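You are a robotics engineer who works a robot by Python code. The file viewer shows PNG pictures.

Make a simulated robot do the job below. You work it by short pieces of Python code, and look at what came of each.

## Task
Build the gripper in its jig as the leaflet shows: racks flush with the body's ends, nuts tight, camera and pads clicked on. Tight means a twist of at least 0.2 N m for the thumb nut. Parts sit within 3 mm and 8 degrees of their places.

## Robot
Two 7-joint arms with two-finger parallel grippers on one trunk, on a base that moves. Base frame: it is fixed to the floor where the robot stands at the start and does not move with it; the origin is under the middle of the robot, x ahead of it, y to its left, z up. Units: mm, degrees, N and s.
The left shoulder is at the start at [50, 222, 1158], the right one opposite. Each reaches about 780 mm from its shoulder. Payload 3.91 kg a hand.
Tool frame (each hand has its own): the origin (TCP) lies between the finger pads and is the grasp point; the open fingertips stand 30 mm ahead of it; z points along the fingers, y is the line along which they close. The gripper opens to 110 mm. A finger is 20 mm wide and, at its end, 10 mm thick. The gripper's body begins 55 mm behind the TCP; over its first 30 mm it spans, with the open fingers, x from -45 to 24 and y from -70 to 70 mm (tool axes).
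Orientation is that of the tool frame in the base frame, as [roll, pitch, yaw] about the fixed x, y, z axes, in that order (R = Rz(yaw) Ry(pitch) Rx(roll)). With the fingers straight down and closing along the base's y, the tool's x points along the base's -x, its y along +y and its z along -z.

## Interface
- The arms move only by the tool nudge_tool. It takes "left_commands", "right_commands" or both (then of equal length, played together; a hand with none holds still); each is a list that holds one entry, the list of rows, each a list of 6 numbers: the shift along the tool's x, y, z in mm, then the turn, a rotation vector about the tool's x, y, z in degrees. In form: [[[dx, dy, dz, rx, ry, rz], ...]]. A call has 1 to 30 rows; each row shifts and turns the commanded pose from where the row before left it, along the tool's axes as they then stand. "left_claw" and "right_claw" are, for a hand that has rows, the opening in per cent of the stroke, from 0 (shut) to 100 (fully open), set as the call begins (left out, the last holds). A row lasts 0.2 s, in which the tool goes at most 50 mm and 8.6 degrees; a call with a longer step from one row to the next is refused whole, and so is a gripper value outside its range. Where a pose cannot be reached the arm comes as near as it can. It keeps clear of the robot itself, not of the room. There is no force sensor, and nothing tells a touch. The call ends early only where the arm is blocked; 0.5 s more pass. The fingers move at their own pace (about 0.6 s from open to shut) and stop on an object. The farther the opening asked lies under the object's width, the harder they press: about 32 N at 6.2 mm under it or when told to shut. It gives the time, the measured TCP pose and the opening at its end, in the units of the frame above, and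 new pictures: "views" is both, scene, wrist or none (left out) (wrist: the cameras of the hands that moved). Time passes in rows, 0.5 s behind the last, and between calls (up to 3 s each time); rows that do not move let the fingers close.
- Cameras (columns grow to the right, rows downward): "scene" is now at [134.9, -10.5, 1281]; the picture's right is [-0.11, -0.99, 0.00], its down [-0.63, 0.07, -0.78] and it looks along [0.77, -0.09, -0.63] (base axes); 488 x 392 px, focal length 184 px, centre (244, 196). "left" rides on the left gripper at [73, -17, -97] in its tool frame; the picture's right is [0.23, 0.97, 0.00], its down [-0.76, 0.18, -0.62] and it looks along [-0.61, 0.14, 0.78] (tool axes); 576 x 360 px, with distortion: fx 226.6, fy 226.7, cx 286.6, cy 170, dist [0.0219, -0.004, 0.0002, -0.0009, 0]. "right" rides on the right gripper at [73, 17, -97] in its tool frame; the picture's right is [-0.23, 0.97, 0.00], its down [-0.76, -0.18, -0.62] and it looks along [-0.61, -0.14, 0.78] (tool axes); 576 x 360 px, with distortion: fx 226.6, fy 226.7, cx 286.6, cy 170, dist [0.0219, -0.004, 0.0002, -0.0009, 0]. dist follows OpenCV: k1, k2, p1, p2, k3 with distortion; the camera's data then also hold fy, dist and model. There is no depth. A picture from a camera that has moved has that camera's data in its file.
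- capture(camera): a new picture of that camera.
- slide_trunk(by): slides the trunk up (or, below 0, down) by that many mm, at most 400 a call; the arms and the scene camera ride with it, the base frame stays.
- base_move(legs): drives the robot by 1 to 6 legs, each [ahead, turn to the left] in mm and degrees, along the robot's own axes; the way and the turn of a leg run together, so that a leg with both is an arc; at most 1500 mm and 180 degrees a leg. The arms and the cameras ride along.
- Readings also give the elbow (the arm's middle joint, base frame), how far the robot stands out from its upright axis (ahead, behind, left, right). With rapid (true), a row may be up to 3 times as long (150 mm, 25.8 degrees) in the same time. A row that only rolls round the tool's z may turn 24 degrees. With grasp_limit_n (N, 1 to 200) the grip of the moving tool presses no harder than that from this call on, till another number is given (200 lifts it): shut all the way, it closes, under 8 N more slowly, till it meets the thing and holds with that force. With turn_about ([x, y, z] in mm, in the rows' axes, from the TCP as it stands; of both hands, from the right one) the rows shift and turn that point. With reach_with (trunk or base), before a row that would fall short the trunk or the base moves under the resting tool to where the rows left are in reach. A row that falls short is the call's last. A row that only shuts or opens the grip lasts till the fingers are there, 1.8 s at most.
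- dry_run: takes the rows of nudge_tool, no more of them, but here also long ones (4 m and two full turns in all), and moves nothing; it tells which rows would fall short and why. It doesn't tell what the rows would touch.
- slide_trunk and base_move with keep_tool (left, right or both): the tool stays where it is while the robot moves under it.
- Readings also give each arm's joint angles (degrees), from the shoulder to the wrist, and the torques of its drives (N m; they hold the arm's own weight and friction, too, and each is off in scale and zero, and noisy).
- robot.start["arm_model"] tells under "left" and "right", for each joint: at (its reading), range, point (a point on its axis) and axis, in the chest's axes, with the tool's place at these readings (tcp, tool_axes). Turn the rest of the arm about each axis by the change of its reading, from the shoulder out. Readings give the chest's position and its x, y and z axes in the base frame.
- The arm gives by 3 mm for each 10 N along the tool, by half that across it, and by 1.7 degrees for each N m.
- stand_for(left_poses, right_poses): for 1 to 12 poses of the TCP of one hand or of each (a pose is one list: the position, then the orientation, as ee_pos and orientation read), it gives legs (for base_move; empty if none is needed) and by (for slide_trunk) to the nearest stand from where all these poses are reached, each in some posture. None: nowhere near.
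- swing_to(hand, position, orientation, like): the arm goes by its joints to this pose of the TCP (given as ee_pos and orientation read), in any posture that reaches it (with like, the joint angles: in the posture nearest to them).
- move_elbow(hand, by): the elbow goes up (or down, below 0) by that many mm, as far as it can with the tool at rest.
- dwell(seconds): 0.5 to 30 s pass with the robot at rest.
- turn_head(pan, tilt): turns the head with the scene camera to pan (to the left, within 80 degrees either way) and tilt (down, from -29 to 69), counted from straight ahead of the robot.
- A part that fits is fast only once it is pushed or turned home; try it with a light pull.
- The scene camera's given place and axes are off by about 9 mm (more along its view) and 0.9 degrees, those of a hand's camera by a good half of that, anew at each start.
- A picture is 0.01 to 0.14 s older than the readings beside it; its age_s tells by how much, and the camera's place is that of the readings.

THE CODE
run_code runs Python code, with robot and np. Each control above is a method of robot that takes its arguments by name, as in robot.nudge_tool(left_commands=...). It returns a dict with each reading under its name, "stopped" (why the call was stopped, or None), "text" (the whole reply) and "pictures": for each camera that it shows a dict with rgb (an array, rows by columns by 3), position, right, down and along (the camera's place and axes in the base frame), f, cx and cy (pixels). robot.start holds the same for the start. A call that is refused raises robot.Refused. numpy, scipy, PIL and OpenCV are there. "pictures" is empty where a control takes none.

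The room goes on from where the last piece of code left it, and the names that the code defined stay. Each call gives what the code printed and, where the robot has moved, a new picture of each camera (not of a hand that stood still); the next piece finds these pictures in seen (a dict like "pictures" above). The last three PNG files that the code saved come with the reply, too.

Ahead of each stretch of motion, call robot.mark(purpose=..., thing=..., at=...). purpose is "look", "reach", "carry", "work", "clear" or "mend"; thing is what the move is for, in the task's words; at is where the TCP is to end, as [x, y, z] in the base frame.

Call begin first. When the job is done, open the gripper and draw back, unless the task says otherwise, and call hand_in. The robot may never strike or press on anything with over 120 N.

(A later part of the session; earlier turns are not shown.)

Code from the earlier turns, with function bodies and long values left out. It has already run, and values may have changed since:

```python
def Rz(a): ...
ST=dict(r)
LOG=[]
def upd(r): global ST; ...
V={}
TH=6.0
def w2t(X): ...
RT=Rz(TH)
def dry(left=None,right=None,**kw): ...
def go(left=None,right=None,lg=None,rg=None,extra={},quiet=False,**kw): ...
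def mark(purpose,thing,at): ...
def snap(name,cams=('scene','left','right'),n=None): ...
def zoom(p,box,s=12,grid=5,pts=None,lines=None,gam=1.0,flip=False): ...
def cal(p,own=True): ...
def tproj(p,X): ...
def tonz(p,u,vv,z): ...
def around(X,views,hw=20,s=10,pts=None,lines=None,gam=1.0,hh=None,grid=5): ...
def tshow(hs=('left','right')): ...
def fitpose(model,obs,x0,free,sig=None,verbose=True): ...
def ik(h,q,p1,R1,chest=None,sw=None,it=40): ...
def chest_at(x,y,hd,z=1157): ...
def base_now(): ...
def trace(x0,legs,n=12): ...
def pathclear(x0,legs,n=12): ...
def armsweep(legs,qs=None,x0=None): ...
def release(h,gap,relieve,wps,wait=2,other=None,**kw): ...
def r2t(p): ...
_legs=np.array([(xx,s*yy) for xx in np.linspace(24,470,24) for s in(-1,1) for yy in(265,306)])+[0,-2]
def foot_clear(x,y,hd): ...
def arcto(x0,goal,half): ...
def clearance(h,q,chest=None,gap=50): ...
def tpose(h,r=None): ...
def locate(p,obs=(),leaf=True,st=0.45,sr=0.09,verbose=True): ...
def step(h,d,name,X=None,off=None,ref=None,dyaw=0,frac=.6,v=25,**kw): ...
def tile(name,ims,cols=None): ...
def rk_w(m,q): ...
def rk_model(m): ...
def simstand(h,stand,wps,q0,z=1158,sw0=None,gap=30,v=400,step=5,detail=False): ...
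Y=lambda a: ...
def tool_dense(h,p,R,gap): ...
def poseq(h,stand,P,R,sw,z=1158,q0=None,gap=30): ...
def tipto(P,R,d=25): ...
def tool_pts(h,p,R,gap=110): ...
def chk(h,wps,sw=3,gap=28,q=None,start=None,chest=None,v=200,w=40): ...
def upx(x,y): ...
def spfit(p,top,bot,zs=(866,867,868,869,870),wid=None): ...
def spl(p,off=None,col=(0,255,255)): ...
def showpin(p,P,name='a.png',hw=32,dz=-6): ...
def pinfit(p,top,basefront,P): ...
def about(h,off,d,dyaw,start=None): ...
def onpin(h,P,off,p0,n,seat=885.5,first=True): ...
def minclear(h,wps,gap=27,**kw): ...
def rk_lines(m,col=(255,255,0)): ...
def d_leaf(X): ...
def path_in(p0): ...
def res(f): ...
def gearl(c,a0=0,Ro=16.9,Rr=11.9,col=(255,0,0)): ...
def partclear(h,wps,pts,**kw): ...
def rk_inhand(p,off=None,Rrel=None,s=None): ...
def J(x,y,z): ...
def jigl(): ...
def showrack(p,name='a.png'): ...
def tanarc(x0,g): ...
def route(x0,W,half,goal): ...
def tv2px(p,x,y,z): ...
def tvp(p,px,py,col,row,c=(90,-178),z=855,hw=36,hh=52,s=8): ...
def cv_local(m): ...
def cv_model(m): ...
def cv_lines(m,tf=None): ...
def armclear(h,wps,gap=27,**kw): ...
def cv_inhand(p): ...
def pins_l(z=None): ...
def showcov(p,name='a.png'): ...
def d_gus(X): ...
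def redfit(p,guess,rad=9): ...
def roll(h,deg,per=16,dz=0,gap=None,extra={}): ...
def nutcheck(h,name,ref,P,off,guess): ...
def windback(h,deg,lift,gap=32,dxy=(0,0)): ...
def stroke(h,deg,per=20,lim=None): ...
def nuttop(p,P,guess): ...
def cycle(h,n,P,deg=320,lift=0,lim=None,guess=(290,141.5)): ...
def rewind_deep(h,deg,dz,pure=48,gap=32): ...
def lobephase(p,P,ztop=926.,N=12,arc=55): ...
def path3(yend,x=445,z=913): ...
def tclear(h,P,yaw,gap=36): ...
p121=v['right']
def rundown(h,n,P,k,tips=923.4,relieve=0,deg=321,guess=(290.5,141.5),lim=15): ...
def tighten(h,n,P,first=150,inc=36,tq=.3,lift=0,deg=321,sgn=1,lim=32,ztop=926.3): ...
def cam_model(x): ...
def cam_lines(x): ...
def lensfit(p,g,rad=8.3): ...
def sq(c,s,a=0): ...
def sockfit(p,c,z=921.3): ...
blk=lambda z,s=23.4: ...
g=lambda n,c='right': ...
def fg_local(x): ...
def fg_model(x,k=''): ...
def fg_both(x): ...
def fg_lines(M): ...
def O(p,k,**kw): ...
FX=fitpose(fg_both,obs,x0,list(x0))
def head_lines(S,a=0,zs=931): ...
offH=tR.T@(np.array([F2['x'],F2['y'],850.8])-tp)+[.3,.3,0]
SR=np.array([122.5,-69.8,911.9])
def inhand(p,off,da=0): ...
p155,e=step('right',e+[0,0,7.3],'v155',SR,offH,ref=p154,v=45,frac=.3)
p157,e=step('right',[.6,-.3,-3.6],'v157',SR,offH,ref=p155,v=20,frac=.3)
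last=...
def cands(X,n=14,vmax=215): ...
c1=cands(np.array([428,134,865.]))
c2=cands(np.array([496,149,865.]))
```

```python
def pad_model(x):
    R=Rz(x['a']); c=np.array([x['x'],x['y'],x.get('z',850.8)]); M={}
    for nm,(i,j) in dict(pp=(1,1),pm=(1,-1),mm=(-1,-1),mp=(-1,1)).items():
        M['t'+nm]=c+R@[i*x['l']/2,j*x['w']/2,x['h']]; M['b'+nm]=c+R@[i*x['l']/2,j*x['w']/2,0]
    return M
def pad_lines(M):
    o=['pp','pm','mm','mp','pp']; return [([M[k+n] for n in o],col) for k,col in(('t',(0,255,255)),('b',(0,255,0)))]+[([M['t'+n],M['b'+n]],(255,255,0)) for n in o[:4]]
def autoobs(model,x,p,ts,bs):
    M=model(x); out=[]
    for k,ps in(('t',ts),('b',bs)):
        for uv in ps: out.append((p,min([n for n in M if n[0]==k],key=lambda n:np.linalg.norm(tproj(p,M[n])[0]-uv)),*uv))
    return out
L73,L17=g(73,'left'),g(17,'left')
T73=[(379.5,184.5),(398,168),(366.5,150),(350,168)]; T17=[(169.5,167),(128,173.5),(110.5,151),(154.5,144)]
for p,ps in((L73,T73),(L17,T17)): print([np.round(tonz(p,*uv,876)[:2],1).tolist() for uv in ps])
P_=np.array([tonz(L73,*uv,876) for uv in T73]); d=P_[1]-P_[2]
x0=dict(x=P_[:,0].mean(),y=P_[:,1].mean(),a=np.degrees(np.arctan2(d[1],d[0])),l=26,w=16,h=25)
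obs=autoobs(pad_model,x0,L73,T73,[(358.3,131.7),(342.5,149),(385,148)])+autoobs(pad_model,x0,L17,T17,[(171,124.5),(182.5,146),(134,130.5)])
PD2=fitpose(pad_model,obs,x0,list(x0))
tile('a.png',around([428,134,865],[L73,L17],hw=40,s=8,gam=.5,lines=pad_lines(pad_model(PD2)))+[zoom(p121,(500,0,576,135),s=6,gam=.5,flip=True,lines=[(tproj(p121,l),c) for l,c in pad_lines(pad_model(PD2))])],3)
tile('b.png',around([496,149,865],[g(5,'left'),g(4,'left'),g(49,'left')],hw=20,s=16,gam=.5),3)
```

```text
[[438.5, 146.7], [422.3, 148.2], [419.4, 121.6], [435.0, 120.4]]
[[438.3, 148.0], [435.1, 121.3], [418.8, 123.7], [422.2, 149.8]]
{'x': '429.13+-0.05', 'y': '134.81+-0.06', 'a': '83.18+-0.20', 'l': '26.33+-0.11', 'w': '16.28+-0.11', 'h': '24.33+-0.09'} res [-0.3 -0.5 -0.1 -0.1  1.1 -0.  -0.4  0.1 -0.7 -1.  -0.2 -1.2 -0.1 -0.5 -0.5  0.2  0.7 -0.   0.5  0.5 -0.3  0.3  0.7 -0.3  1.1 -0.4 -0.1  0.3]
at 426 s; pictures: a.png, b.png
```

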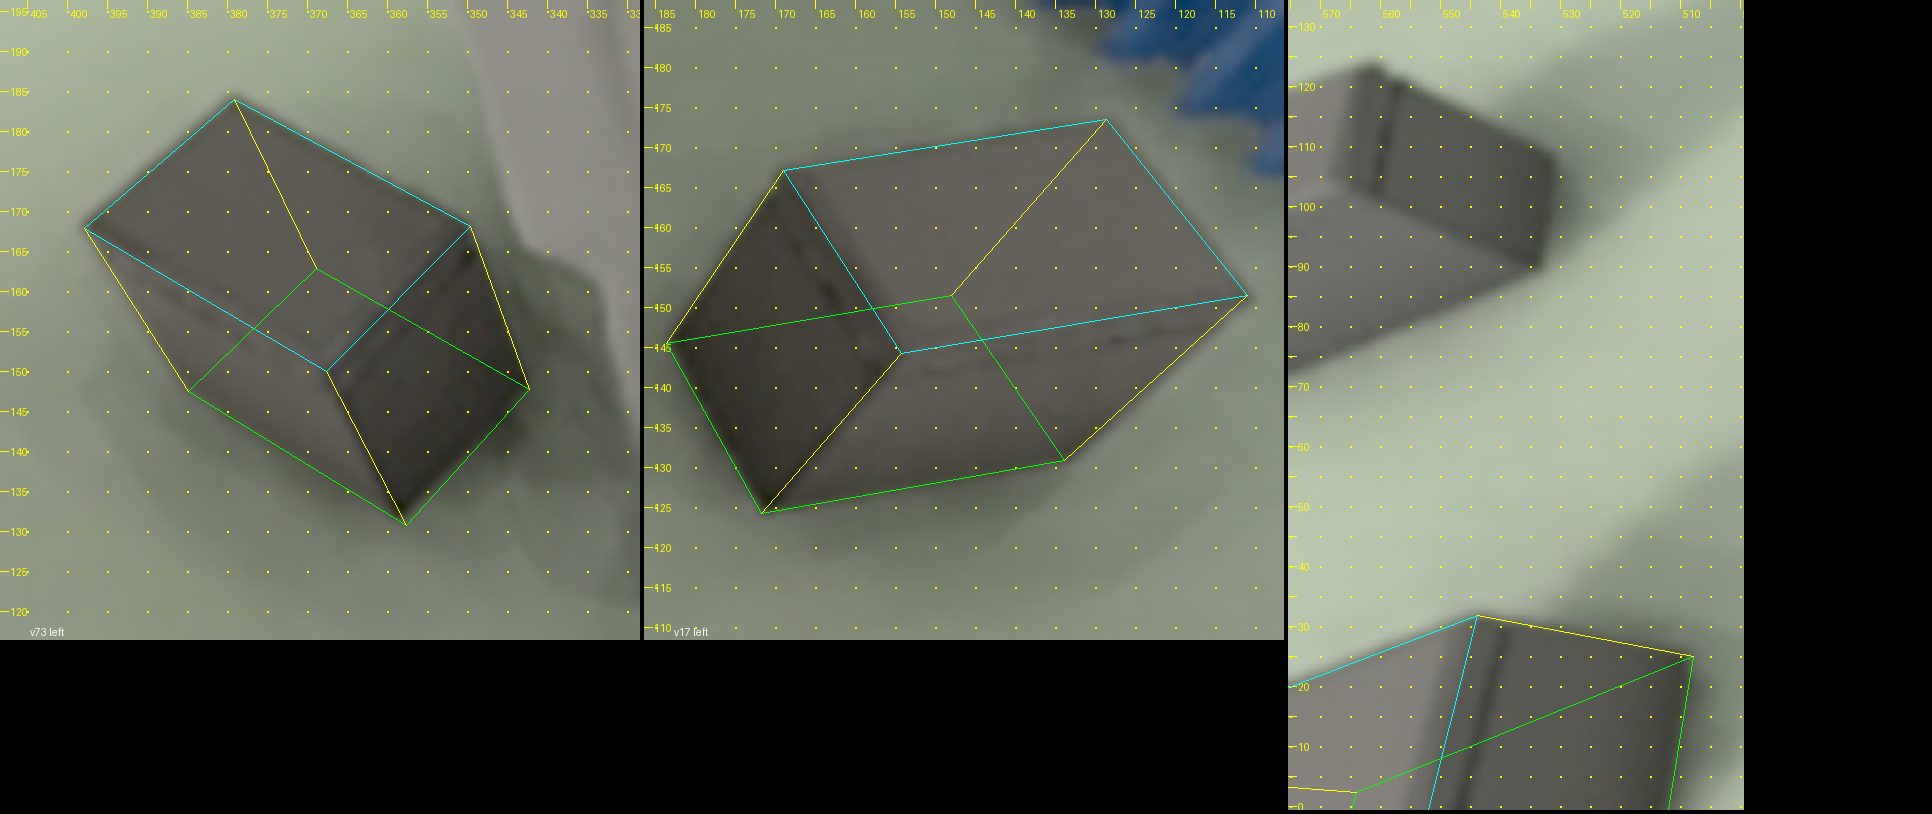

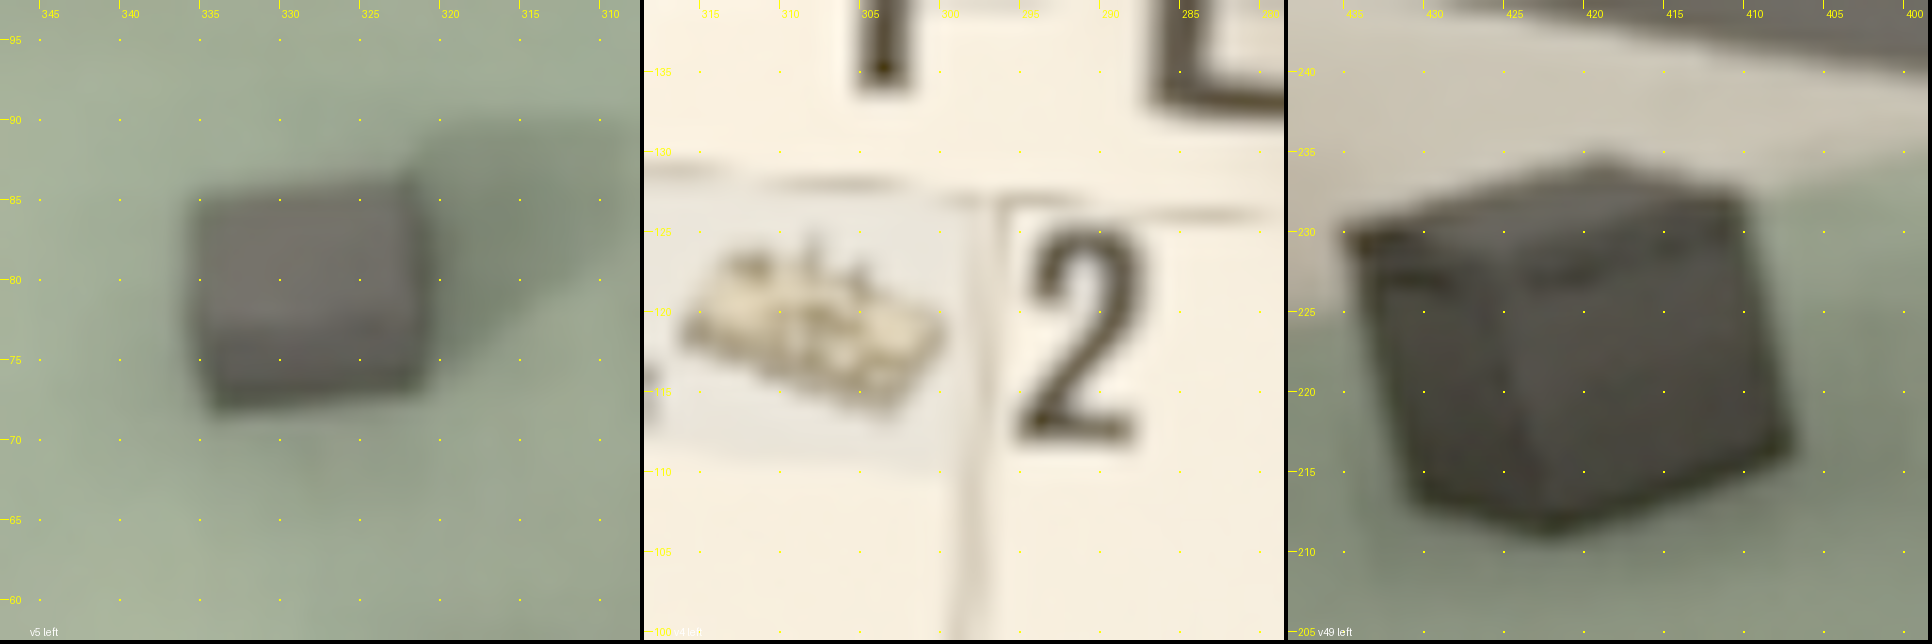

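```python
x0=dict(PD2,x=496,y=149,a=95)
obs=autoobs(pad_model,x0,p121,[(561.5,124),(567,103.5)],[(530.8,108.5),(533,89)])+autoobs(pad_model,x0,g(5,'left'),[(335.7,85),(321.7,86.7)],[(334.5,71.3),(321,73)])+autoobs(pad_model,x0,g(49,'left'),[(435,230.5),(418.5,235),(409.7,232.7)],[(430.5,213),(422,210.5),(406.5,216)])
PD1=fitpose(pad_model,obs,x0,['x','y','a'])
for nm,P in(('pad2',[PD2['x'],PD2['y'],889]),('pad1',[PD1['x'],PD1['y'],889])):
    a=(PD2 if nm=='pad2' else PD1)['a']
    print(nm,[(round(a+k),np.round(tclear('left',P,a+k,36)).tolist()) for k in(-270,-180,-90,0)])
print(ST['left_joint angles'])
```

```text
{'x': '496.83+-0.12', 'y': '149.88+-0.07', 'a': '89.04+-0.39'} res [ 0.5  0.6 -0.2 -0.  -0.1  0.1  0.3  0.1 -0.4 -0.2 -0.2 -0.8 -0.1 -0.4 -0.3 -1.   0.3  0.2 -0.2 -0.1 -0.   0.   0.2  0.4  0.1  0.3 -0.2  0.2]
pad2 [(-187, [36.0, 37.0]), (-97, [17.0, 84.0]), (-7, [-13.0, 99.0]), (83, [18.0, 82.0])]
pad1 [(-181, [101.0, -29.0]), (-91, [83.0, 19.0]), (-1, [47.0, 37.0]), (89, [83.0, 18.0])]
[109.9, 49.8, -85.1, 129.1, -67.5, 97.4, 85.7]
at 426 s; pictures: none, as the robot has not moved
```

```python
F1=dict(FX,x=FX['x1'],y=FX['y1'],a=FX['a1']); M1=fg_model(F1); U1=(M1['upp']+M1['umm'])/2; print(U1)
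q0=np.array(ST['left_joint angles'])
def seq(y1):
    return [((U1[0],U1[1],990),Y(y1)),((U1[0],U1[1],925),Y(y1)),((U1[0],U1[1],1000),Y(y1)),((90,80,1025),Y(y1-90)),((104,34,1022),Y(y1-167)),((104,34,987),Y(y1-167)),((104,34,1030),Y(y1-167)),
      ((114,241,930),Y(-90)),((114,241,888),Y(-90)),((100,150,1000),Y(-60)),((70,0,1030),Y(-30)),((122.5,-69.5,1020),Y(0)),((122.5,-69.5,958),Y(0)),((122.5,-69.5,1030),Y(0)),((84,61,1030),Y(0)),((84,61,958),Y(0)),((84,61,1030),Y(0)),
      ((140,245,1000),Y(-58)),((245,312,965),Y(-74)),((355,318,945),Y(-80)),((445,282,945),Y(-90)),((460,200,940),Y(-95)),((429,135,889),Y(-97)),((460,200,940),Y(-95)),((497,150,889),Y(-91))]
for st in [(-108,578,-87),(-108,578,-91),(-110,580,-94.5),(-125,560,-91)]:
    r=simstand('left',st,seq(77),q0,gap=34); print(st,np.round(foot_clear(*st)),'ikerr',r[:,0].max().round(1),'arm',np.round(r[:,1]).astype(int).tolist(),'\n  tool',np.round(r[:,2]).astype(int).tolist())
r=simstand('left',(-108,578,-92),seq(77),q0,gap=34,detail=True)
```

```text
[ 43.1 189.5 915.2]
(-108, 578, -87) [21. 50.] ikerr 24.3 arm [50, 33, 33, 51, 51, 46, 46, 44, 73, 54, 44, 96, 119, 119, 52, 34, 34, 46, 83, 46, 47, 69, 38, 38, 74] 
  tool [147, 115, 115, 140, 110, 93, 93, 57, 37, 37, 105, 114, 83, 83, 118, 116, 116, 73, 40, 30, 31, 68, 13, 13, 68]
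(-108, 578, -91) [21. 50.] ikerr 871.9 arm [41, 24, 24, 42, 42, 34, 34, 36, 69, 47, 37, 80, 150, 150, 168, 262, 261, 251, 237, 279, 295, 290, 254, 242, 250] 
  tool [147, 115, 115, 140, 110, 93, 93, 57, 37, 37, 105, 114, 83, 83, 119, 299, 287, 281, 193, 369, 442, 414, 300, 304, 235]
(-110, 580, -94.5) [24. 49.] ikerr 0.1 arm [36, 20, 20, 37, 36, 28, 28, 31, 69, 45, 32, 71, 118, 118, 39, 20, 20, 35, 83, 46, 47, 69, 38, 38, 73] 
  tool [147, 115, 115, 140, 110, 93, 93, 57, 37, 37, 105, 114, 83, 83, 119, 116, 116, 73, 40, 30, 31, 68, 13, 13, 69]
(-125, 560, -91) [13. 73.] ikerr 0.1 arm [39, 22, 22, 39, 38, 29, 29, 33, 74, 48, 33, 70, 106, 106, 40, 21, 21, 36, 83, 46, 47, 69, 35, 35, 72] 
  tool [147, 115, 115, 140, 110, 93, 93, 57, 37, 37, 105, 114, 83, 83, 119, 116, 116, 73, 40, 30, 31, 68, 13, 13, 69]
[ 43. 190. 990.] 77 [  0.  39. 147. 200.  15.   4.   3.] [ 96.  47. -93. 117. -85.  89.  59.]
[ 43. 190. 925.] 77 [  0.  22. 115. 209.  26.   6.   4.] [ 89.  47. -98. 117. -94.  83.  59.]
[  43.  190. 1000.] 77 [  0.  22. 115. 210.  24.   6.   3.] [ 97.  47. -92. 117. -84.  91.  59.]
[  90   80 1025] -13 [  0.  40. 140. 210.  20.   6.  -0.] [ 97.  43. -89.  89. -85.  95. -54.]
[ 104   34 1022] -90 [  0.  39. 110. 228.  19.   6.  -1.] [  96.   38.  -89.   75.  -87.   96. -141.]
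[104  34 987] -90 [  0.  32.  93. 248.  19.   6.  -0.] [  92.   38.  -90.   76.  -89.   92. -140.]
[ 104   34 1030] -90 [  0.  32.  93. 248.  18.   6.  -1.] [  96.   38.  -88.   75.  -87.   97. -141.]
[114 241 930] -90 [  0.  34.  57. 150.  14.   4.   2.] [  86.   66.  -94.  130.  -96.   85. -113.]
[114 241 888] -90 [  0.  68.  37. 150.  14.   4.   4.] [  81.   65.  -98.  128. -103.   80. -113.]
[ 100  150 1000] -60 [  0.  46.  37. 152.  16.   4.  -1.] [ 93.  53. -88. 109. -87.  94. -92.]
[  70    0 1030] -30 [  0.  34. 105. 187.  19.   6.  -1.] [ 96.  27. -89.  61. -87.  96. -84.]
[ 122.  -70. 1020.] 0 [  5.  76. 114. 299.  17.   4.  -0.] [ 95.  13. -90.  19. -89.  95. -81.]
[122. -70. 958.] 0 [ 39. 137.  83. 373.   1.   4.  -0.] [ 89.   8. -90.  10. -90.  89. -86.]
[ 122.  -70. 1030.] 0 [  9. 164. 103. 403.   0.   4.   1.] [ 96.   5. -89.   5. -91.  96. -89.]
[  84   61 1030] 0 [247. 173. 119. 403.   0.   2.  -1.] [  94.  -23.  -90.    2.  -91.   89. -172.]
[ 84  61 958] 0 [256. 265. 311. 403.   0.   2.  -3.] [  94.  -23.  -91.    2.  -92.   89. -172.]
[  84   61 1030] 0 [267. 261. 288. 403.   0.   2.  -1.] [  96.  -23.  -89.    2.  -90.   92. -172.]
[ 140  245 1000] -58 [423. 251. 225. 403.   0.   2. -21.] [  88.  -23. -112.    2. -112.   85. -172.]
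[245 312 965] -74 [682. 286. 386. 403.   0.   2.  -1.] [ 147.  -23.  -59.    2.  -59.  115. -172.]
[355 318 945] -80 [783. 295. 515. 403.   0.   2.  17.] [ 125.  -23.  -57.    2.  -56.   97. -172.]
[445 282 945] -90 [835. 285. 489. 403.   0.   2.  20.] [ 111.  -23.  -61.    2.  -59.   84. -172.]
[460 200 940] -95 [828. 285. 491. 403.   0.   2.  16.] [ 119.  -23.  -61.    2.  -59.   97. -172.]
[429 135 889] -97 [830. 292. 435. 403.   0.   2.  -8.] [ 144.  -23.  -69.    2.  -66.  115. -172.]
[460 200 940] -95 [834. 240. 269. 403.   0.   2. -45.] [ 160.  -23.  -87.    2.  -84.  115. -172.]
[497 150 889] -91 [831. 238. 302. 403.   0.   2. -45.] [ 141.  -23. -108.    2. -105.  108. -172.]
at 426 s; pictures: none, as the robot has not moved
```

```python
print(_legs if len(_legs)<12 else (_legs.min(0),_legs.max(0)))
keys=[((43,190,925),77),((104,34,987),-90),((122.5,-69.5,958),0),((84,61,958),0),((114,241,888),-90),((429,135,889),-97),((497,150,889),-91),((445,282,945),-90)]
res=[]
for x in range(-220,-95,15):
    ys=[y for y in range(440,600,3) if foot_clear(x,y,-88)[0]>=21]
    if not ys: continue
    y=ys[0]
    for hd in (-76,-82,-88,-94,-100):
        if min(foot_clear(x,y,hd))<20: continue
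        ch=chest_at(x,y,hd,1157); row=[]
        for P,a in keys:
            q=np.array([92,45,-90,90,-88,90,a+0.]); q,ep,er=ik('left',q,np.array(P,float),Y(a),ch,0,it=60); row.append((ep,clearance('left',q,ch,34)[0],q[3]))
        row=np.array(row); print((x,y,hd),'err %.1f'%row[:,0].max(),'arm',np.round(row[:,1]).astype(int).tolist(),'q4',np.round(row[:,2]).astype(int).tolist())
```

```text
(array([  24., -308.]), array([470., 304.]))
(-220, 488, -76) err 38.2 arm [87, 75, 140, 68, 114, -2, -34, 75] q4 [125, 82, 32, 91, 130, 44, 2, 76]
(-220, 488, -82) err 4.4 arm [77, 62, 107, 55, 114, 3, -7, 75] q4 [130, 89, 48, 98, 134, 52, 13, 79]
(-220, 488, -88) err 0.1 arm [70, 52, 86, 46, 115, 5, 5, 75] q4 [135, 95, 59, 104, 138, 58, 25, 81]
(-220, 488, -94) err 136.3 arm [69, 45, 72, 40, 118, 53, 97, 75] q4 [139, 101, 68, 109, 142, 51, 24, 82]
(-220, 488, -100) err 84.1 arm [73, 43, 63, 38, 120, 0, 47, 75] q4 [144, 106, 75, 114, 144, 64, 12, 81]
(-205, 506, -76) err 43.2 arm [83, 77, 158, 69, 110, 3, -14, 75] q4 [121, 77, 2, 86, 127, 43, 9, 78]
(-205, 506, -82) err 0.8 arm [71, 62, 119, 55, 108, 8, -4, 75] q4 [126, 84, 39, 93, 132, 52, 10, 81]
(-205, 506, -88) err 0.1 arm [62, 50, 93, 44, 108, 10, 18, 75] q4 [131, 91, 52, 100, 136, 58, 29, 83]
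(-205, 506, -94) err 0.1 arm [58, 42, 76, 36, 111, 10, 21, 75] q4 [136, 97, 62, 106, 140, 62, 36, 84]
(-205, 506, -100) err 95.0 arm [58, 38, 64, 32, 116, 7, 64, 75] q4 [141, 103, 70, 111, 143, 65, 15, 84]
(-190, 521, -76) err 42.1 arm [78, 78, 157, 69, 105, 8, 1, 75] q4 [117, 72, 17, 82, 125, 43, 17, 80]
(-190, 521, -82) err 0.2 arm [65, 62, 136, 53, 103, 13, 14, 75] q4 [123, 80, 28, 90, 130, 53, 18, 83]
(-190, 521, -88) err 0.1 arm [54, 49, 99, 41, 102, 15, 30, 75] q4 [128, 87, 46, 96, 135, 59, 33, 86]
(-190, 521, -94) err 0.1 arm [48, 39, 79, 32, 104, 15, 33, 75] q4 [133, 94, 57, 102, 139, 63, 39, 87]
(-190, 521, -100) err 102.6 arm [46, 34, 65, 27, 108, 13, 77, 75] q4 [138, 100, 66, 108, 142, 66, 19, 87]
(-175, 536, -76) err 27.9 arm [75, 81, 155, 71, 102, 12, 14, 75] q4 [114, 67, 17, 78, 123, 43, 17, 81]
(-175, 536, -82) err 4.2 arm [61, 63, 145, 54, 99, 17, 27, 75] q4 [119, 76, 21, 85, 128, 53, 22, 85]
(-175, 536, -88) err 0.1 arm [49, 48, 111, 40, 97, 19, 40, 75] q4 [125, 83, 37, 92, 132, 59, 35, 88]
(-175, 536, -94) err 0.1 arm [41, 38, 84, 30, 98, 19, 43, 75] q4 [130, 90, 51, 99, 137, 64, 42, 89]
(-175, 536, -100) err 108.8 arm [36, 31, 68, 23, 100, 20, 90, 75] q4 [135, 96, 61, 104, 141, 66, 26, 90]
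(-160, 548, -76) err 38.1 arm [72, 83, 150, 71, 98, 16, 26, 75] q4 [111, 63, 17, 74, 120, 44, 14, 83]
(-160, 548, -82) err 15.0 arm [57, 63, 147, 53, 94, 21, 40, 75] q4 [116, 72, 17, 82, 126, 53, 27, 87]
(-160, 548, -88) err 0.1 arm [44, 47, 125, 38, 91, 24, 49, 75] q4 [122, 80, 28, 89, 131, 60, 39, 90]
(-160, 548, -94) err 0.1 arm [33, 35, 89, 27, 90, 24, 52, 75] q4 [127, 87, 45, 96, 135, 65, 45, 92]
(-160, 548, -100) err 114.7 arm [27, 28, 70, 19, 92, 33, 100, 75] q4 [132, 94, 57, 102, 139, 67, 33, 93]
(-145, 557, -76) err 45.8 arm [68, 84, 145, 71, 94, 20, 23, 75] q4 [108, 59, 17, 71, 119, 46, 9, 85]
(-145, 557, -82) err 38.6 arm [52, 62, 141, 52, 88, 26, 50, 100] q4 [114, 69, 17, 79, 124, 55, 32, 89]
(-145, 557, -88) err 0.1 arm [37, 45, 146, 36, 85, 29, 58, 75] q4 [120, 77, 15, 87, 129, 62, 42, 92]
(-145, 557, -94) err 0.1 arm [26, 32, 93, 23, 83, 29, 61, 75] q4 [125, 85, 41, 93, 134, 67, 49, 94]
(-145, 557, -100) err 122.6 arm [18, 24, 70, 14, 84, 28, 106, 75] q4 [130, 91, 53, 100, 138, 71, 41, 95]
(-130, 569, -76) err 58.6 arm [67, 89, 157, 74, 91, 23, 29, 75] q4 [104, 54, 6, 66, 116, 45, 10, 86]
(-130, 569, -82) err 33.5 arm [50, 65, 136, 53, 84, 29, 58, 75] q4 [111, 64, 17, 75, 122, 55, 34, 91]
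(-130, 569, -88) err 10.6 arm [35, 46, 135, 36, 80, 33, 66, 75] q4 [116, 73, 17, 83, 127, 62, 44, 94]
(-130, 569, -94) err 0.1 arm [22, 32, 105, 22, 77, 34, 68, 75] q4 [122, 81, 32, 90, 132, 68, 51, 96]
(-130, 569, -100) err 131.2 arm [13, 22, 75, 12, 77, 33, 116, 75] q4 [127, 88, 47, 96, 136, 72, 47, 97]
(-115, 575, -76) err 64.0 arm [63, 89, 156, 73, 86, 28, 51, 75] q4 [102, 51, 4, 63, 115, 48, 23, 89]
(-115, 575, -82) err 40.0 arm [45, 63, 156, 51, 79, 34, 68, 75] q4 [108, 62, 2, 72, 121, 57, 39, 93]
(-115, 575, -88) err 15.9 arm [29, 43, 129, 33, 74, 38, 74, 75] q4 [114, 71, 17, 81, 126, 65, 48, 96]
(-115, 575, -94) err 0.1 arm [15, 28, 111, 18, 70, 39, 77, 75] q4 [120, 79, 26, 88, 131, 70, 54, 99]
(-115, 575, -100) err 0.1 arm [5, 18, 75, 7, 69, 38, 76, 75] q4 [125, 87, 44, 95, 135, 74, 59, 100]
(-100, 584, -76) err 72.3 arm [62, 95, 155, 76, 83, 32, 60, 75] q4 [99, 45, 3, 59, 113, 48, 27, 90]
(-100, 584, -82) err 49.7 arm [43, 66, 150, 52, 76, 38, 75, 75] q4 [105, 58, 6, 69, 118, 58, 42, 95]
(-100, 584, -88) err 24.6 arm [26, 44, 123, 33, 69, 42, 82, 75] q4 [111, 68, 17, 77, 124, 65, 51, 98]
(-100, 584, -94) err 1.1 arm [12, 28, 155, 17, 64, 44, 84, 75] q4 [117, 76, 2, 85, 129, 71, 57, 101]
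(-100, 584, -100) err 0.1 arm [0, 16, 81, 5, 61, 43, 84, 75] q4 [123, 84, 39, 92, 134, 75, 61, 102]
at 426 s; pictures: none, as the robot has not moved
```

```python
p0,R0=tpose('right')
mark('clear','finger',p0+[0,0,35])
release('right',32,[0,0,1.6],[(p0+[0,0,35],R0)],v=90,wait=3)
p158=snap('v158',('right',))['right']; locate(p158)
FR_=dict(FX,x=122.5,y=-69.5,z=912.4,a=0)
tile('b.png',around([110,-55,935],[p158],hw=48,s=9,gam=.9,lines=fg_lines(fg_model(FR_)))+around([110,-55,935],[p158],hw=48,s=9,gam=.9),2)
TP=r2t([300,-120,1080]); wp=[((70,-150,1060),Y(4)),(TP,Y(8.7))]
print(armclear('right',wp,gap=32,v=200)); dry(right=wp,v=200)
```

```text
right [102.83, -42.18, 1021.2] read [ 103.7  -42.7 1021.6] yaw 0.03 z-axis [-0.16, -0.23] gap 31.4 
   q [86.8, 40.2, -72.8, 75.3, -96.1, 104.1, -43.5] tq [14.58, 0.51, 5.66, 0.23, 0.0, 0.0, -0.01] elb [ 291.3 -250.7 1141.2]
t 427.8 stopped None base [ -34.1 -617.7] 102.7 chest [ -35.1 -618.9 1150.8]
('v158', 'right') n 76 corr [-0.3 -0.   0.4] rms 0.09 pts [] tool [102.57, -42.08, 1021.62]
(array([ 13.3, 131.5, 202.9]), array([  91.,  -80., 1035.]))
rows 9 every row is in reach
at 428 s; pictures: scene, right, b.png
```

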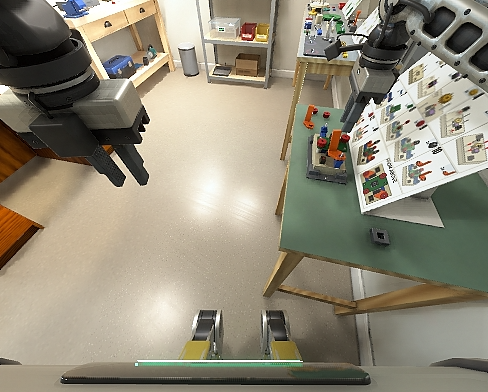

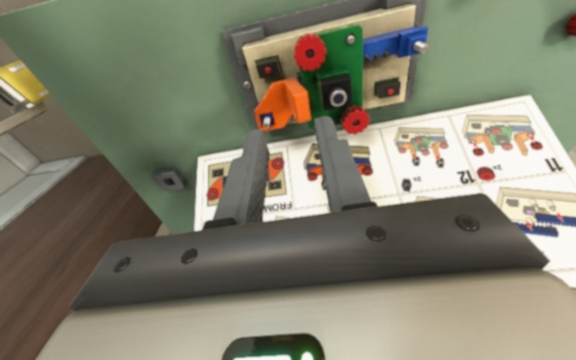

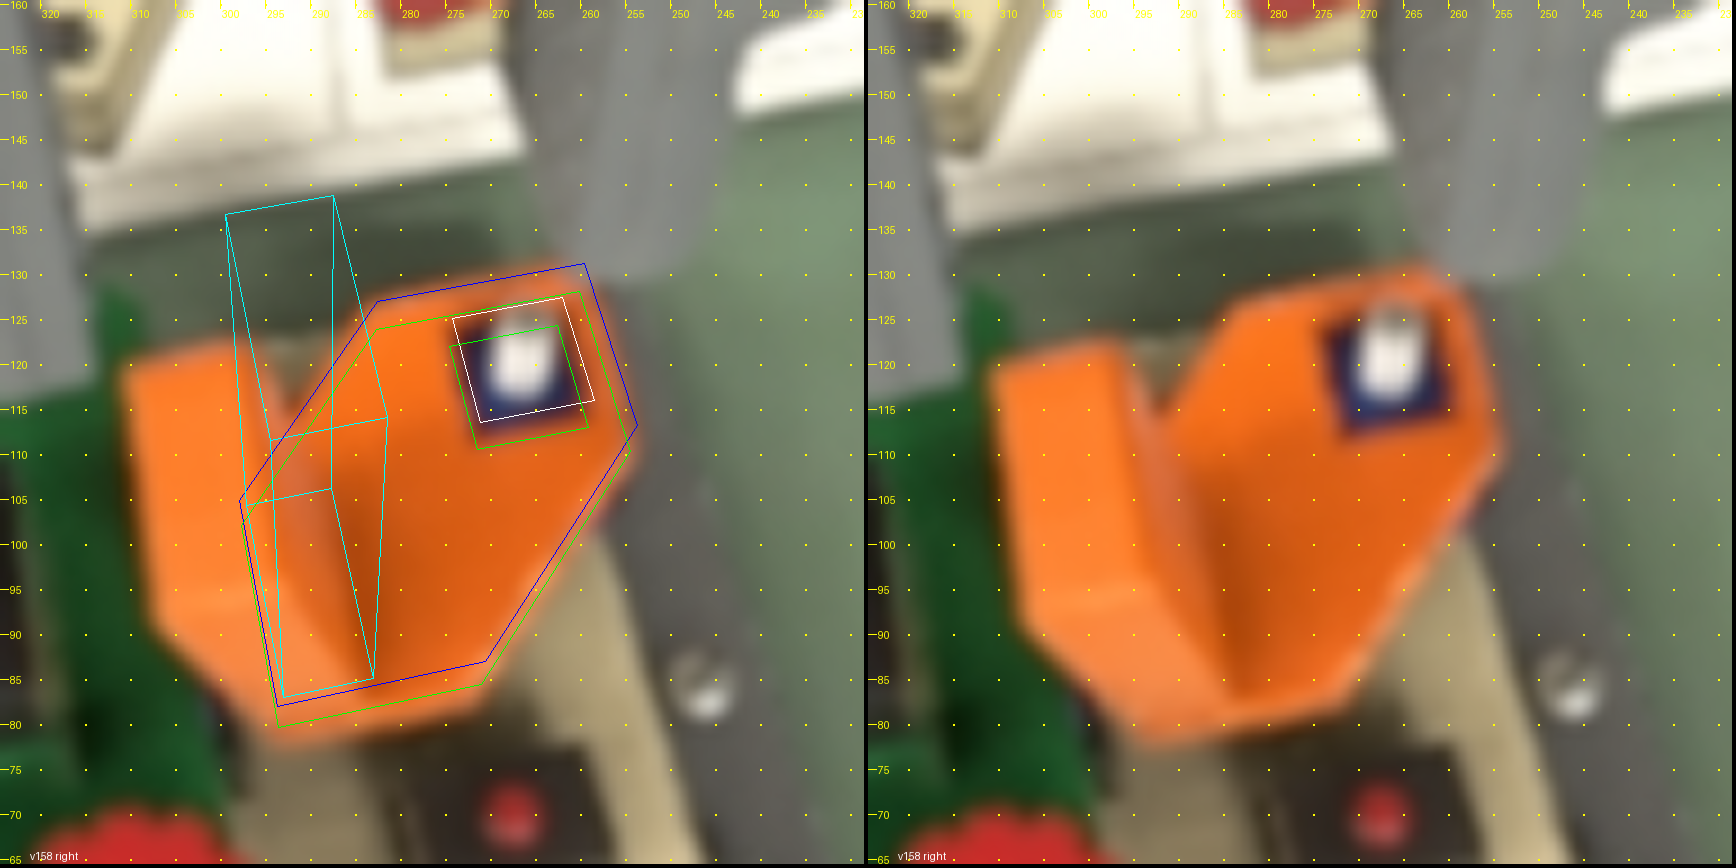

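```python
obs=O(p158,'',upp=(311,120),upm=(297.5,123.2),umm=(293.5,96),ump=(307.5,92),hpp=(274.7,124.7),hmp=(271.7,112),hmm=(260,114.5),B=(283.5,127),A=(260,131.3),F=(254.3,112),E0=(272,81.7),D0=(293,77.8),bmm=(283,83))
FRt=fitpose(fg_model,obs,dict(FR_,rx=0,ry=0),['x','y','z','a','rx','ry'],sig=dict(z=2,x=1,y=1))
Mt=fg_model(FRt); print({k:np.round(Mt[k],1).tolist() for k in('A0','B0','C0','D0','E0','F0','upp','umm')})
s=snap('v158s',('scene',))['scene']; locate(s)
tile('b.png',around([110,-55,935],[p158],hw=48,s=9,gam=.9,lines=fg_lines(Mt)+head_lines(SR))+around([110,-55,935],[s],hw=24,s=18,gam=.9,lines=fg_lines(Mt)),2)
```

```text
{'x': '122.21+-0.28', 'y': '-69.43+-0.15', 'z': '913.47+-0.66', 'a': '-0.49+-0.22', 'rx': '-8.90+-0.17', 'ry': '-7.76+-0.17'} res [-0.4  0.2  1.1 -0.1  0.2 -0.5 -1.   0.4  0.1 -0.3  0.2 -0.  -0.9  0.5 -0.4 -0.9 -0.3  0.2  0.1  0.2 -0.5  1.3  0.4  0.   1.2 -0.9]
{'A0': [131.6, -79.2, 916.3], 'B0': [132.3, -55.9, 912.7], 'C0': [113.8, -37.1, 907.2], 'D0': [93.1, -36.9, 904.4], 'E0': [92.5, -57.3, 907.5], 'F0': [112.2, -79.1, 913.7], 'upp': [104.7, -27.7, 970.3], 'umm': [84.9, -36.3, 969.0]}
('v158s', 'scene') n 86 corr [-0.4  1.6 -0.1] rms 0.14 pts [] tool
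at 428 s; pictures: b.png
```

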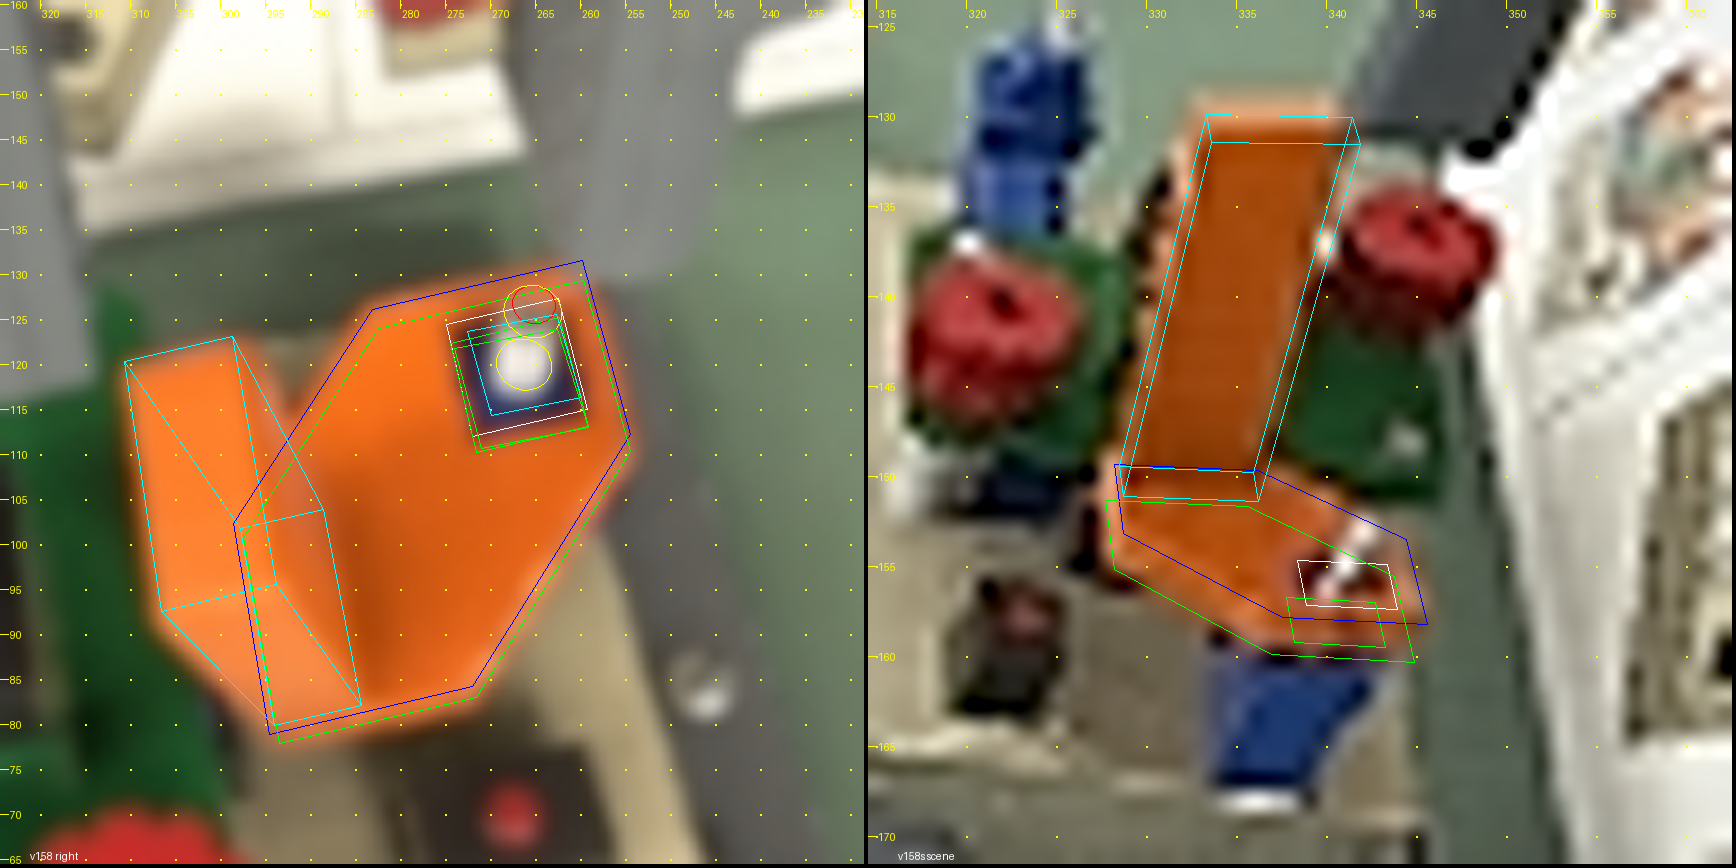

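```python
mark('clear','finger',TP)
go(right=wp,v=200)
s=snap('v159',('scene','right'))['scene']; locate(s); locate(V['v159']['right'])
tile('b.png',around([110,-55,935],[s],hw=24,s=18,gam=.9,lines=fg_lines(Mt))+around([110,-55,935],[V['v159']['right']],hw=24,s=18,gam=.9,lines=fg_lines(Mt)),2)
from scipy.optimize import minimize
b=base_now(); STL=np.array([-160,549,-92.])
def mk(z):
    W=z[:2]; L=arcto(b,[*W,0],z[2])[:2]; x1=np.array([*W,b[2]+L[0][1]+L[1][1]]); l2,x2=tanarc(x1,z[3:5]); l3,x3=tanarc(x2,STL)
    return L+[l2,l3,[0.,float((STL[2]-x3[2]+180)%360-180)]]
def cost(z):
    L=mk(z); c=pathclear(b,L,10); m=c[:,0]; need=np.r_[np.full(10,0),np.linspace(18,45,10),np.full(10,50),np.linspace(50,20,10),np.full(10,0)]
    return sum(abs(l[0]) for l in L)+3*sum(abs(l[1]) for l in L)+40*np.maximum(0,need-m).sum()+40*np.maximum(0,30-c[:,1]).sum()
r=minimize(cost,[-300,-440,30,-370,160],method='Nelder-Mead',options=dict(maxfev=700)); L=mk(r.x); print(np.round(r.x),np.round(L,1)); print(np.round(pathclear(b,L,6)).T.astype(int)); print(np.round(trace(b,L,1)))
armsweep(L)
```

```text
right [15.38, -298.76, 1080.03] read [  15.7 -299.7 1080.2] yaw 8.45 z-axis [0.27, 0.01] gap 31.4 
   q [101.8, 40.2, -76.7, 127.6, -69.8, 100.9, 4.4] tq [9.64, -0.68, 5.11, -1.66, 0.06, -0.11, 0.01] elb [ 292.4 -254.6 1209.1]
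t 430.1 stopped None base [ -34.1 -617.7] 102.7 chest [ -35.3 -618.3 1157. ]
('v159', 'scene') no landmarks; tool 
('v159', 'right') n 44 corr [-0.1  0.7 -0.1] rms 0.19 pts [] tool [15.19, -298.04, 1079.94]
[-341. -216.   35. -348.  174.] [[   0.    59.3]
 [ 537.4  -69.2]
 [ 390.6   -3.6]
 [ 434.   -51.6]
 [   0.  -129.6]]
[[  32   32   32   32   32   32   24   25   33   48   69   86  103  129  163  149  120   99   83   66   48   34   26   23   23   23   23   23   23   23]
 [1224 1224 1224 1224 1224 1224 1193 1150 1096 1032  958  877  817  756  696  636  576  517  451  381  310  238  166   98   98   98   98   98   98   98]]
[[ -34. -618.  162.]
 [-341. -216.   93.]
 [-348.  174.   89.]
 [-160.  549.   38.]
 [-160.  549.  -92.]]
left sweep clear arm/tool/wall [ 84.8 148.3 179.3] to the other leaflet tcp/elbow [154.   9.] elbow z 1228 end tcp [ -12.2  236.9 1078.7]
right sweep clear arm/tool/wall [ 60.5 182.9 211.5] to the other leaflet tcp/elbow [301. 478.] elbow z 1211 end tcp [-288.9  252.4 1080.6]
at 430 s; pictures: scene, right, b.png
```

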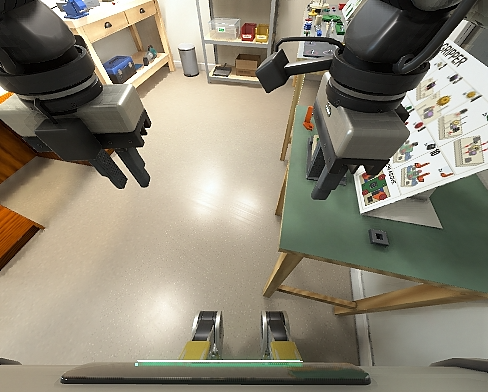

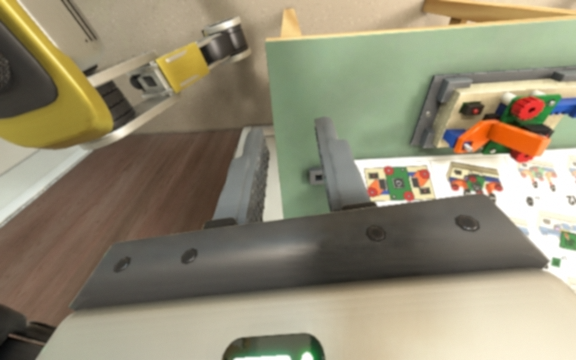

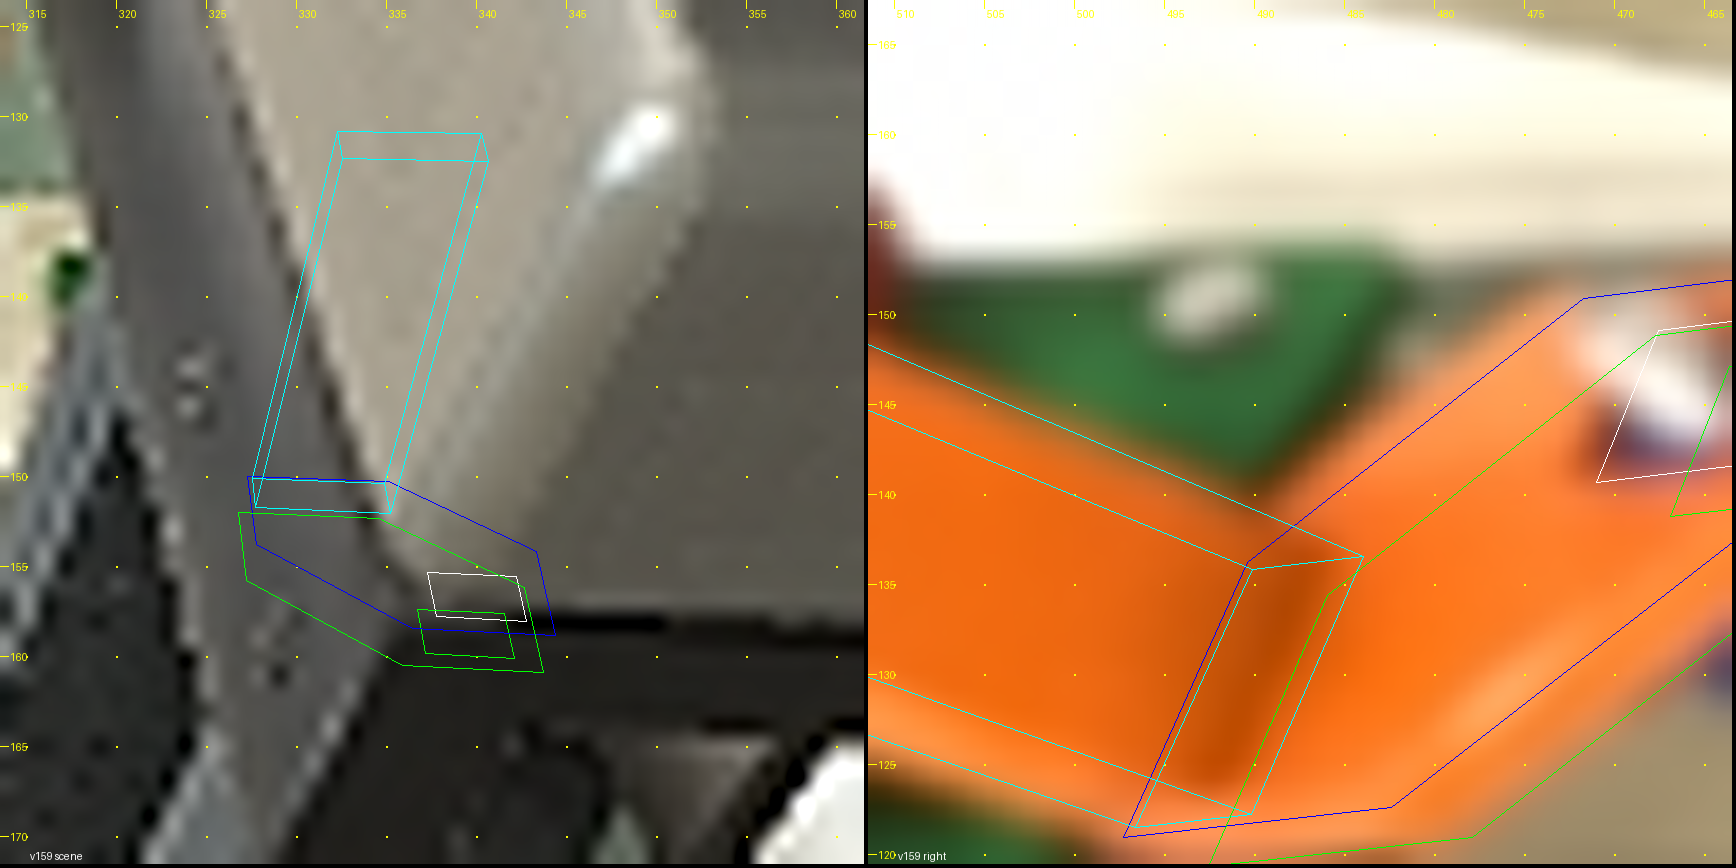

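```python
L=mk(np.array([-350,-216,37,-355,174.])); print(np.round(L,1),np.round(pathclear(b,L,6)[:,0]).astype(int))
mark('reach','finger',[U1[0],U1[1],925])
r=upd(robot.base_move(legs=[[float(a),float(t)] for a,t in L[:3]])); print(r['stopped'],base_now())
b=base_now(); l3,x3=tanarc(b,STL); L2=[l3,[0.,float((STL[2]-x3[2]+180)%360-180)]]; print(np.round(L2,1),np.round(pathclear(b,L2,10)).T.astype(int)); armsweep(L2)
```

```text
[[   0.    62.5]
 [ 548.4  -74. ]
 [ 390.    -0.9]
 [ 439.7  -55.5]
 [   0.  -126.8]] [ 32  32  32  32  32  32  29  33  43  59  79  94 110 135 167 154 126 106  91  74  55  40  29  23  23  23  23  23  23  23]
None [-353.6  169.1   90.2]
[[ 442.8  -54.4]
 [   0.  -127.8]] [[ 96  87  76  64  53  43  36  29  25  23  23  23  23  23  23  23  23  23  23  23]
 [484 443 401 357 313 269 225 181 139  98  98  98  98  98  98  98  98  98  98  98]]
left sweep clear arm/tool/wall [ 83.8 147.8 179.2] to the other leaflet tcp/elbow [154.   1.] elbow z 1227 end tcp [ -12.2  237.  1077.4]
right sweep clear arm/tool/wall [ 78.  181.2 216. ] to the other leaflet tcp/elbow [311. 479.] elbow z 1209 end tcp [-289.6  252.3 1079.5]
at 439 s; pictures: scene, right, left
```

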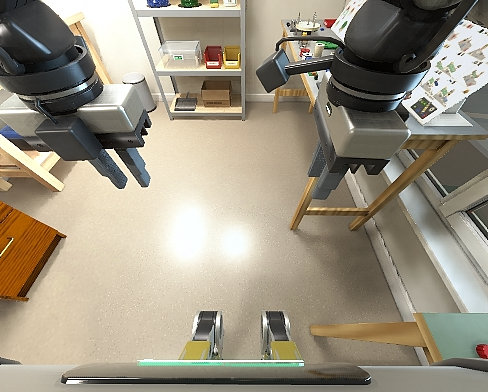

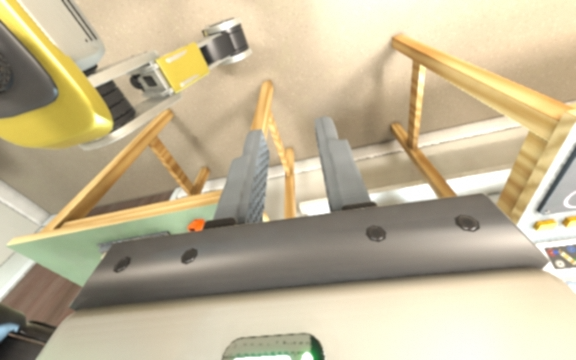

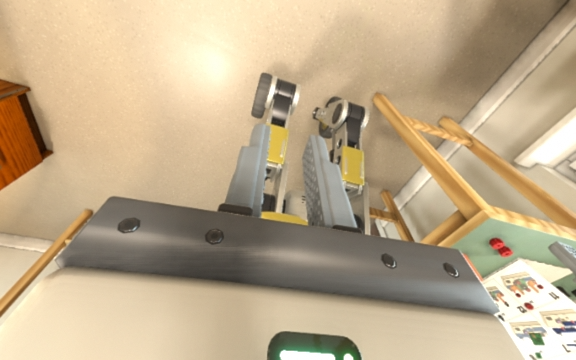

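```python
r=upd(robot.base_move(legs=[[float(a),float(t)] for a,t in L2])); print(r['stopped'],base_now(),foot_clear(*base_now()))
v=snap('v160'); 
for c in v: locate(v[c])
tshow()
```

```text
None [-156.   544.6  -96.3] (np.float64(17.492030012390103), np.float64(100.21030233090733))
('v160', 'scene') n 47 corr [-0.2 -0.1  0.1] rms 0.08 pts [] tool 
('v160', 'left') n 4 corr [-0.   0.1  0.1] rms 0.07 pts [] tool [-34.39, 219.12, 1077.46]
('v160', 'right') no landmarks; tool [-310.23, 256.98, 1079.23]
left [-34.36, 218.95, 1077.37] read [ -34.5  218.  1076.7] yaw 88.04 z-axis [0.28, -0.42] gap 24.1 
   q [109.4, 50.0, -85.5, 129.6, -68.3, 96.9, 85.8] tq [8.67, -1.0, 4.47, -1.71, -0.07, -0.02, 0.13] elb [ 254.   248.1 1224.9]
right [-310.24, 256.97, 1079.24] read [-309.4  256.4 1079.8] yaw 169.60 z-axis [-0.29, 0.03] gap 31.4 
   q [101.7, 40.3, -76.7, 127.6, -69.8, 101.0, 4.2] tq [9.95, -0.49, 5.0, -1.92, 0.0, -0.01, 0.03] elb [-589.6  304.8 1208.5]
t 447.0 stopped None base [-156.   544.6] -96.3 chest [-157.8  541.3 1156.5]
at 447 s; pictures: scene, right, left
```

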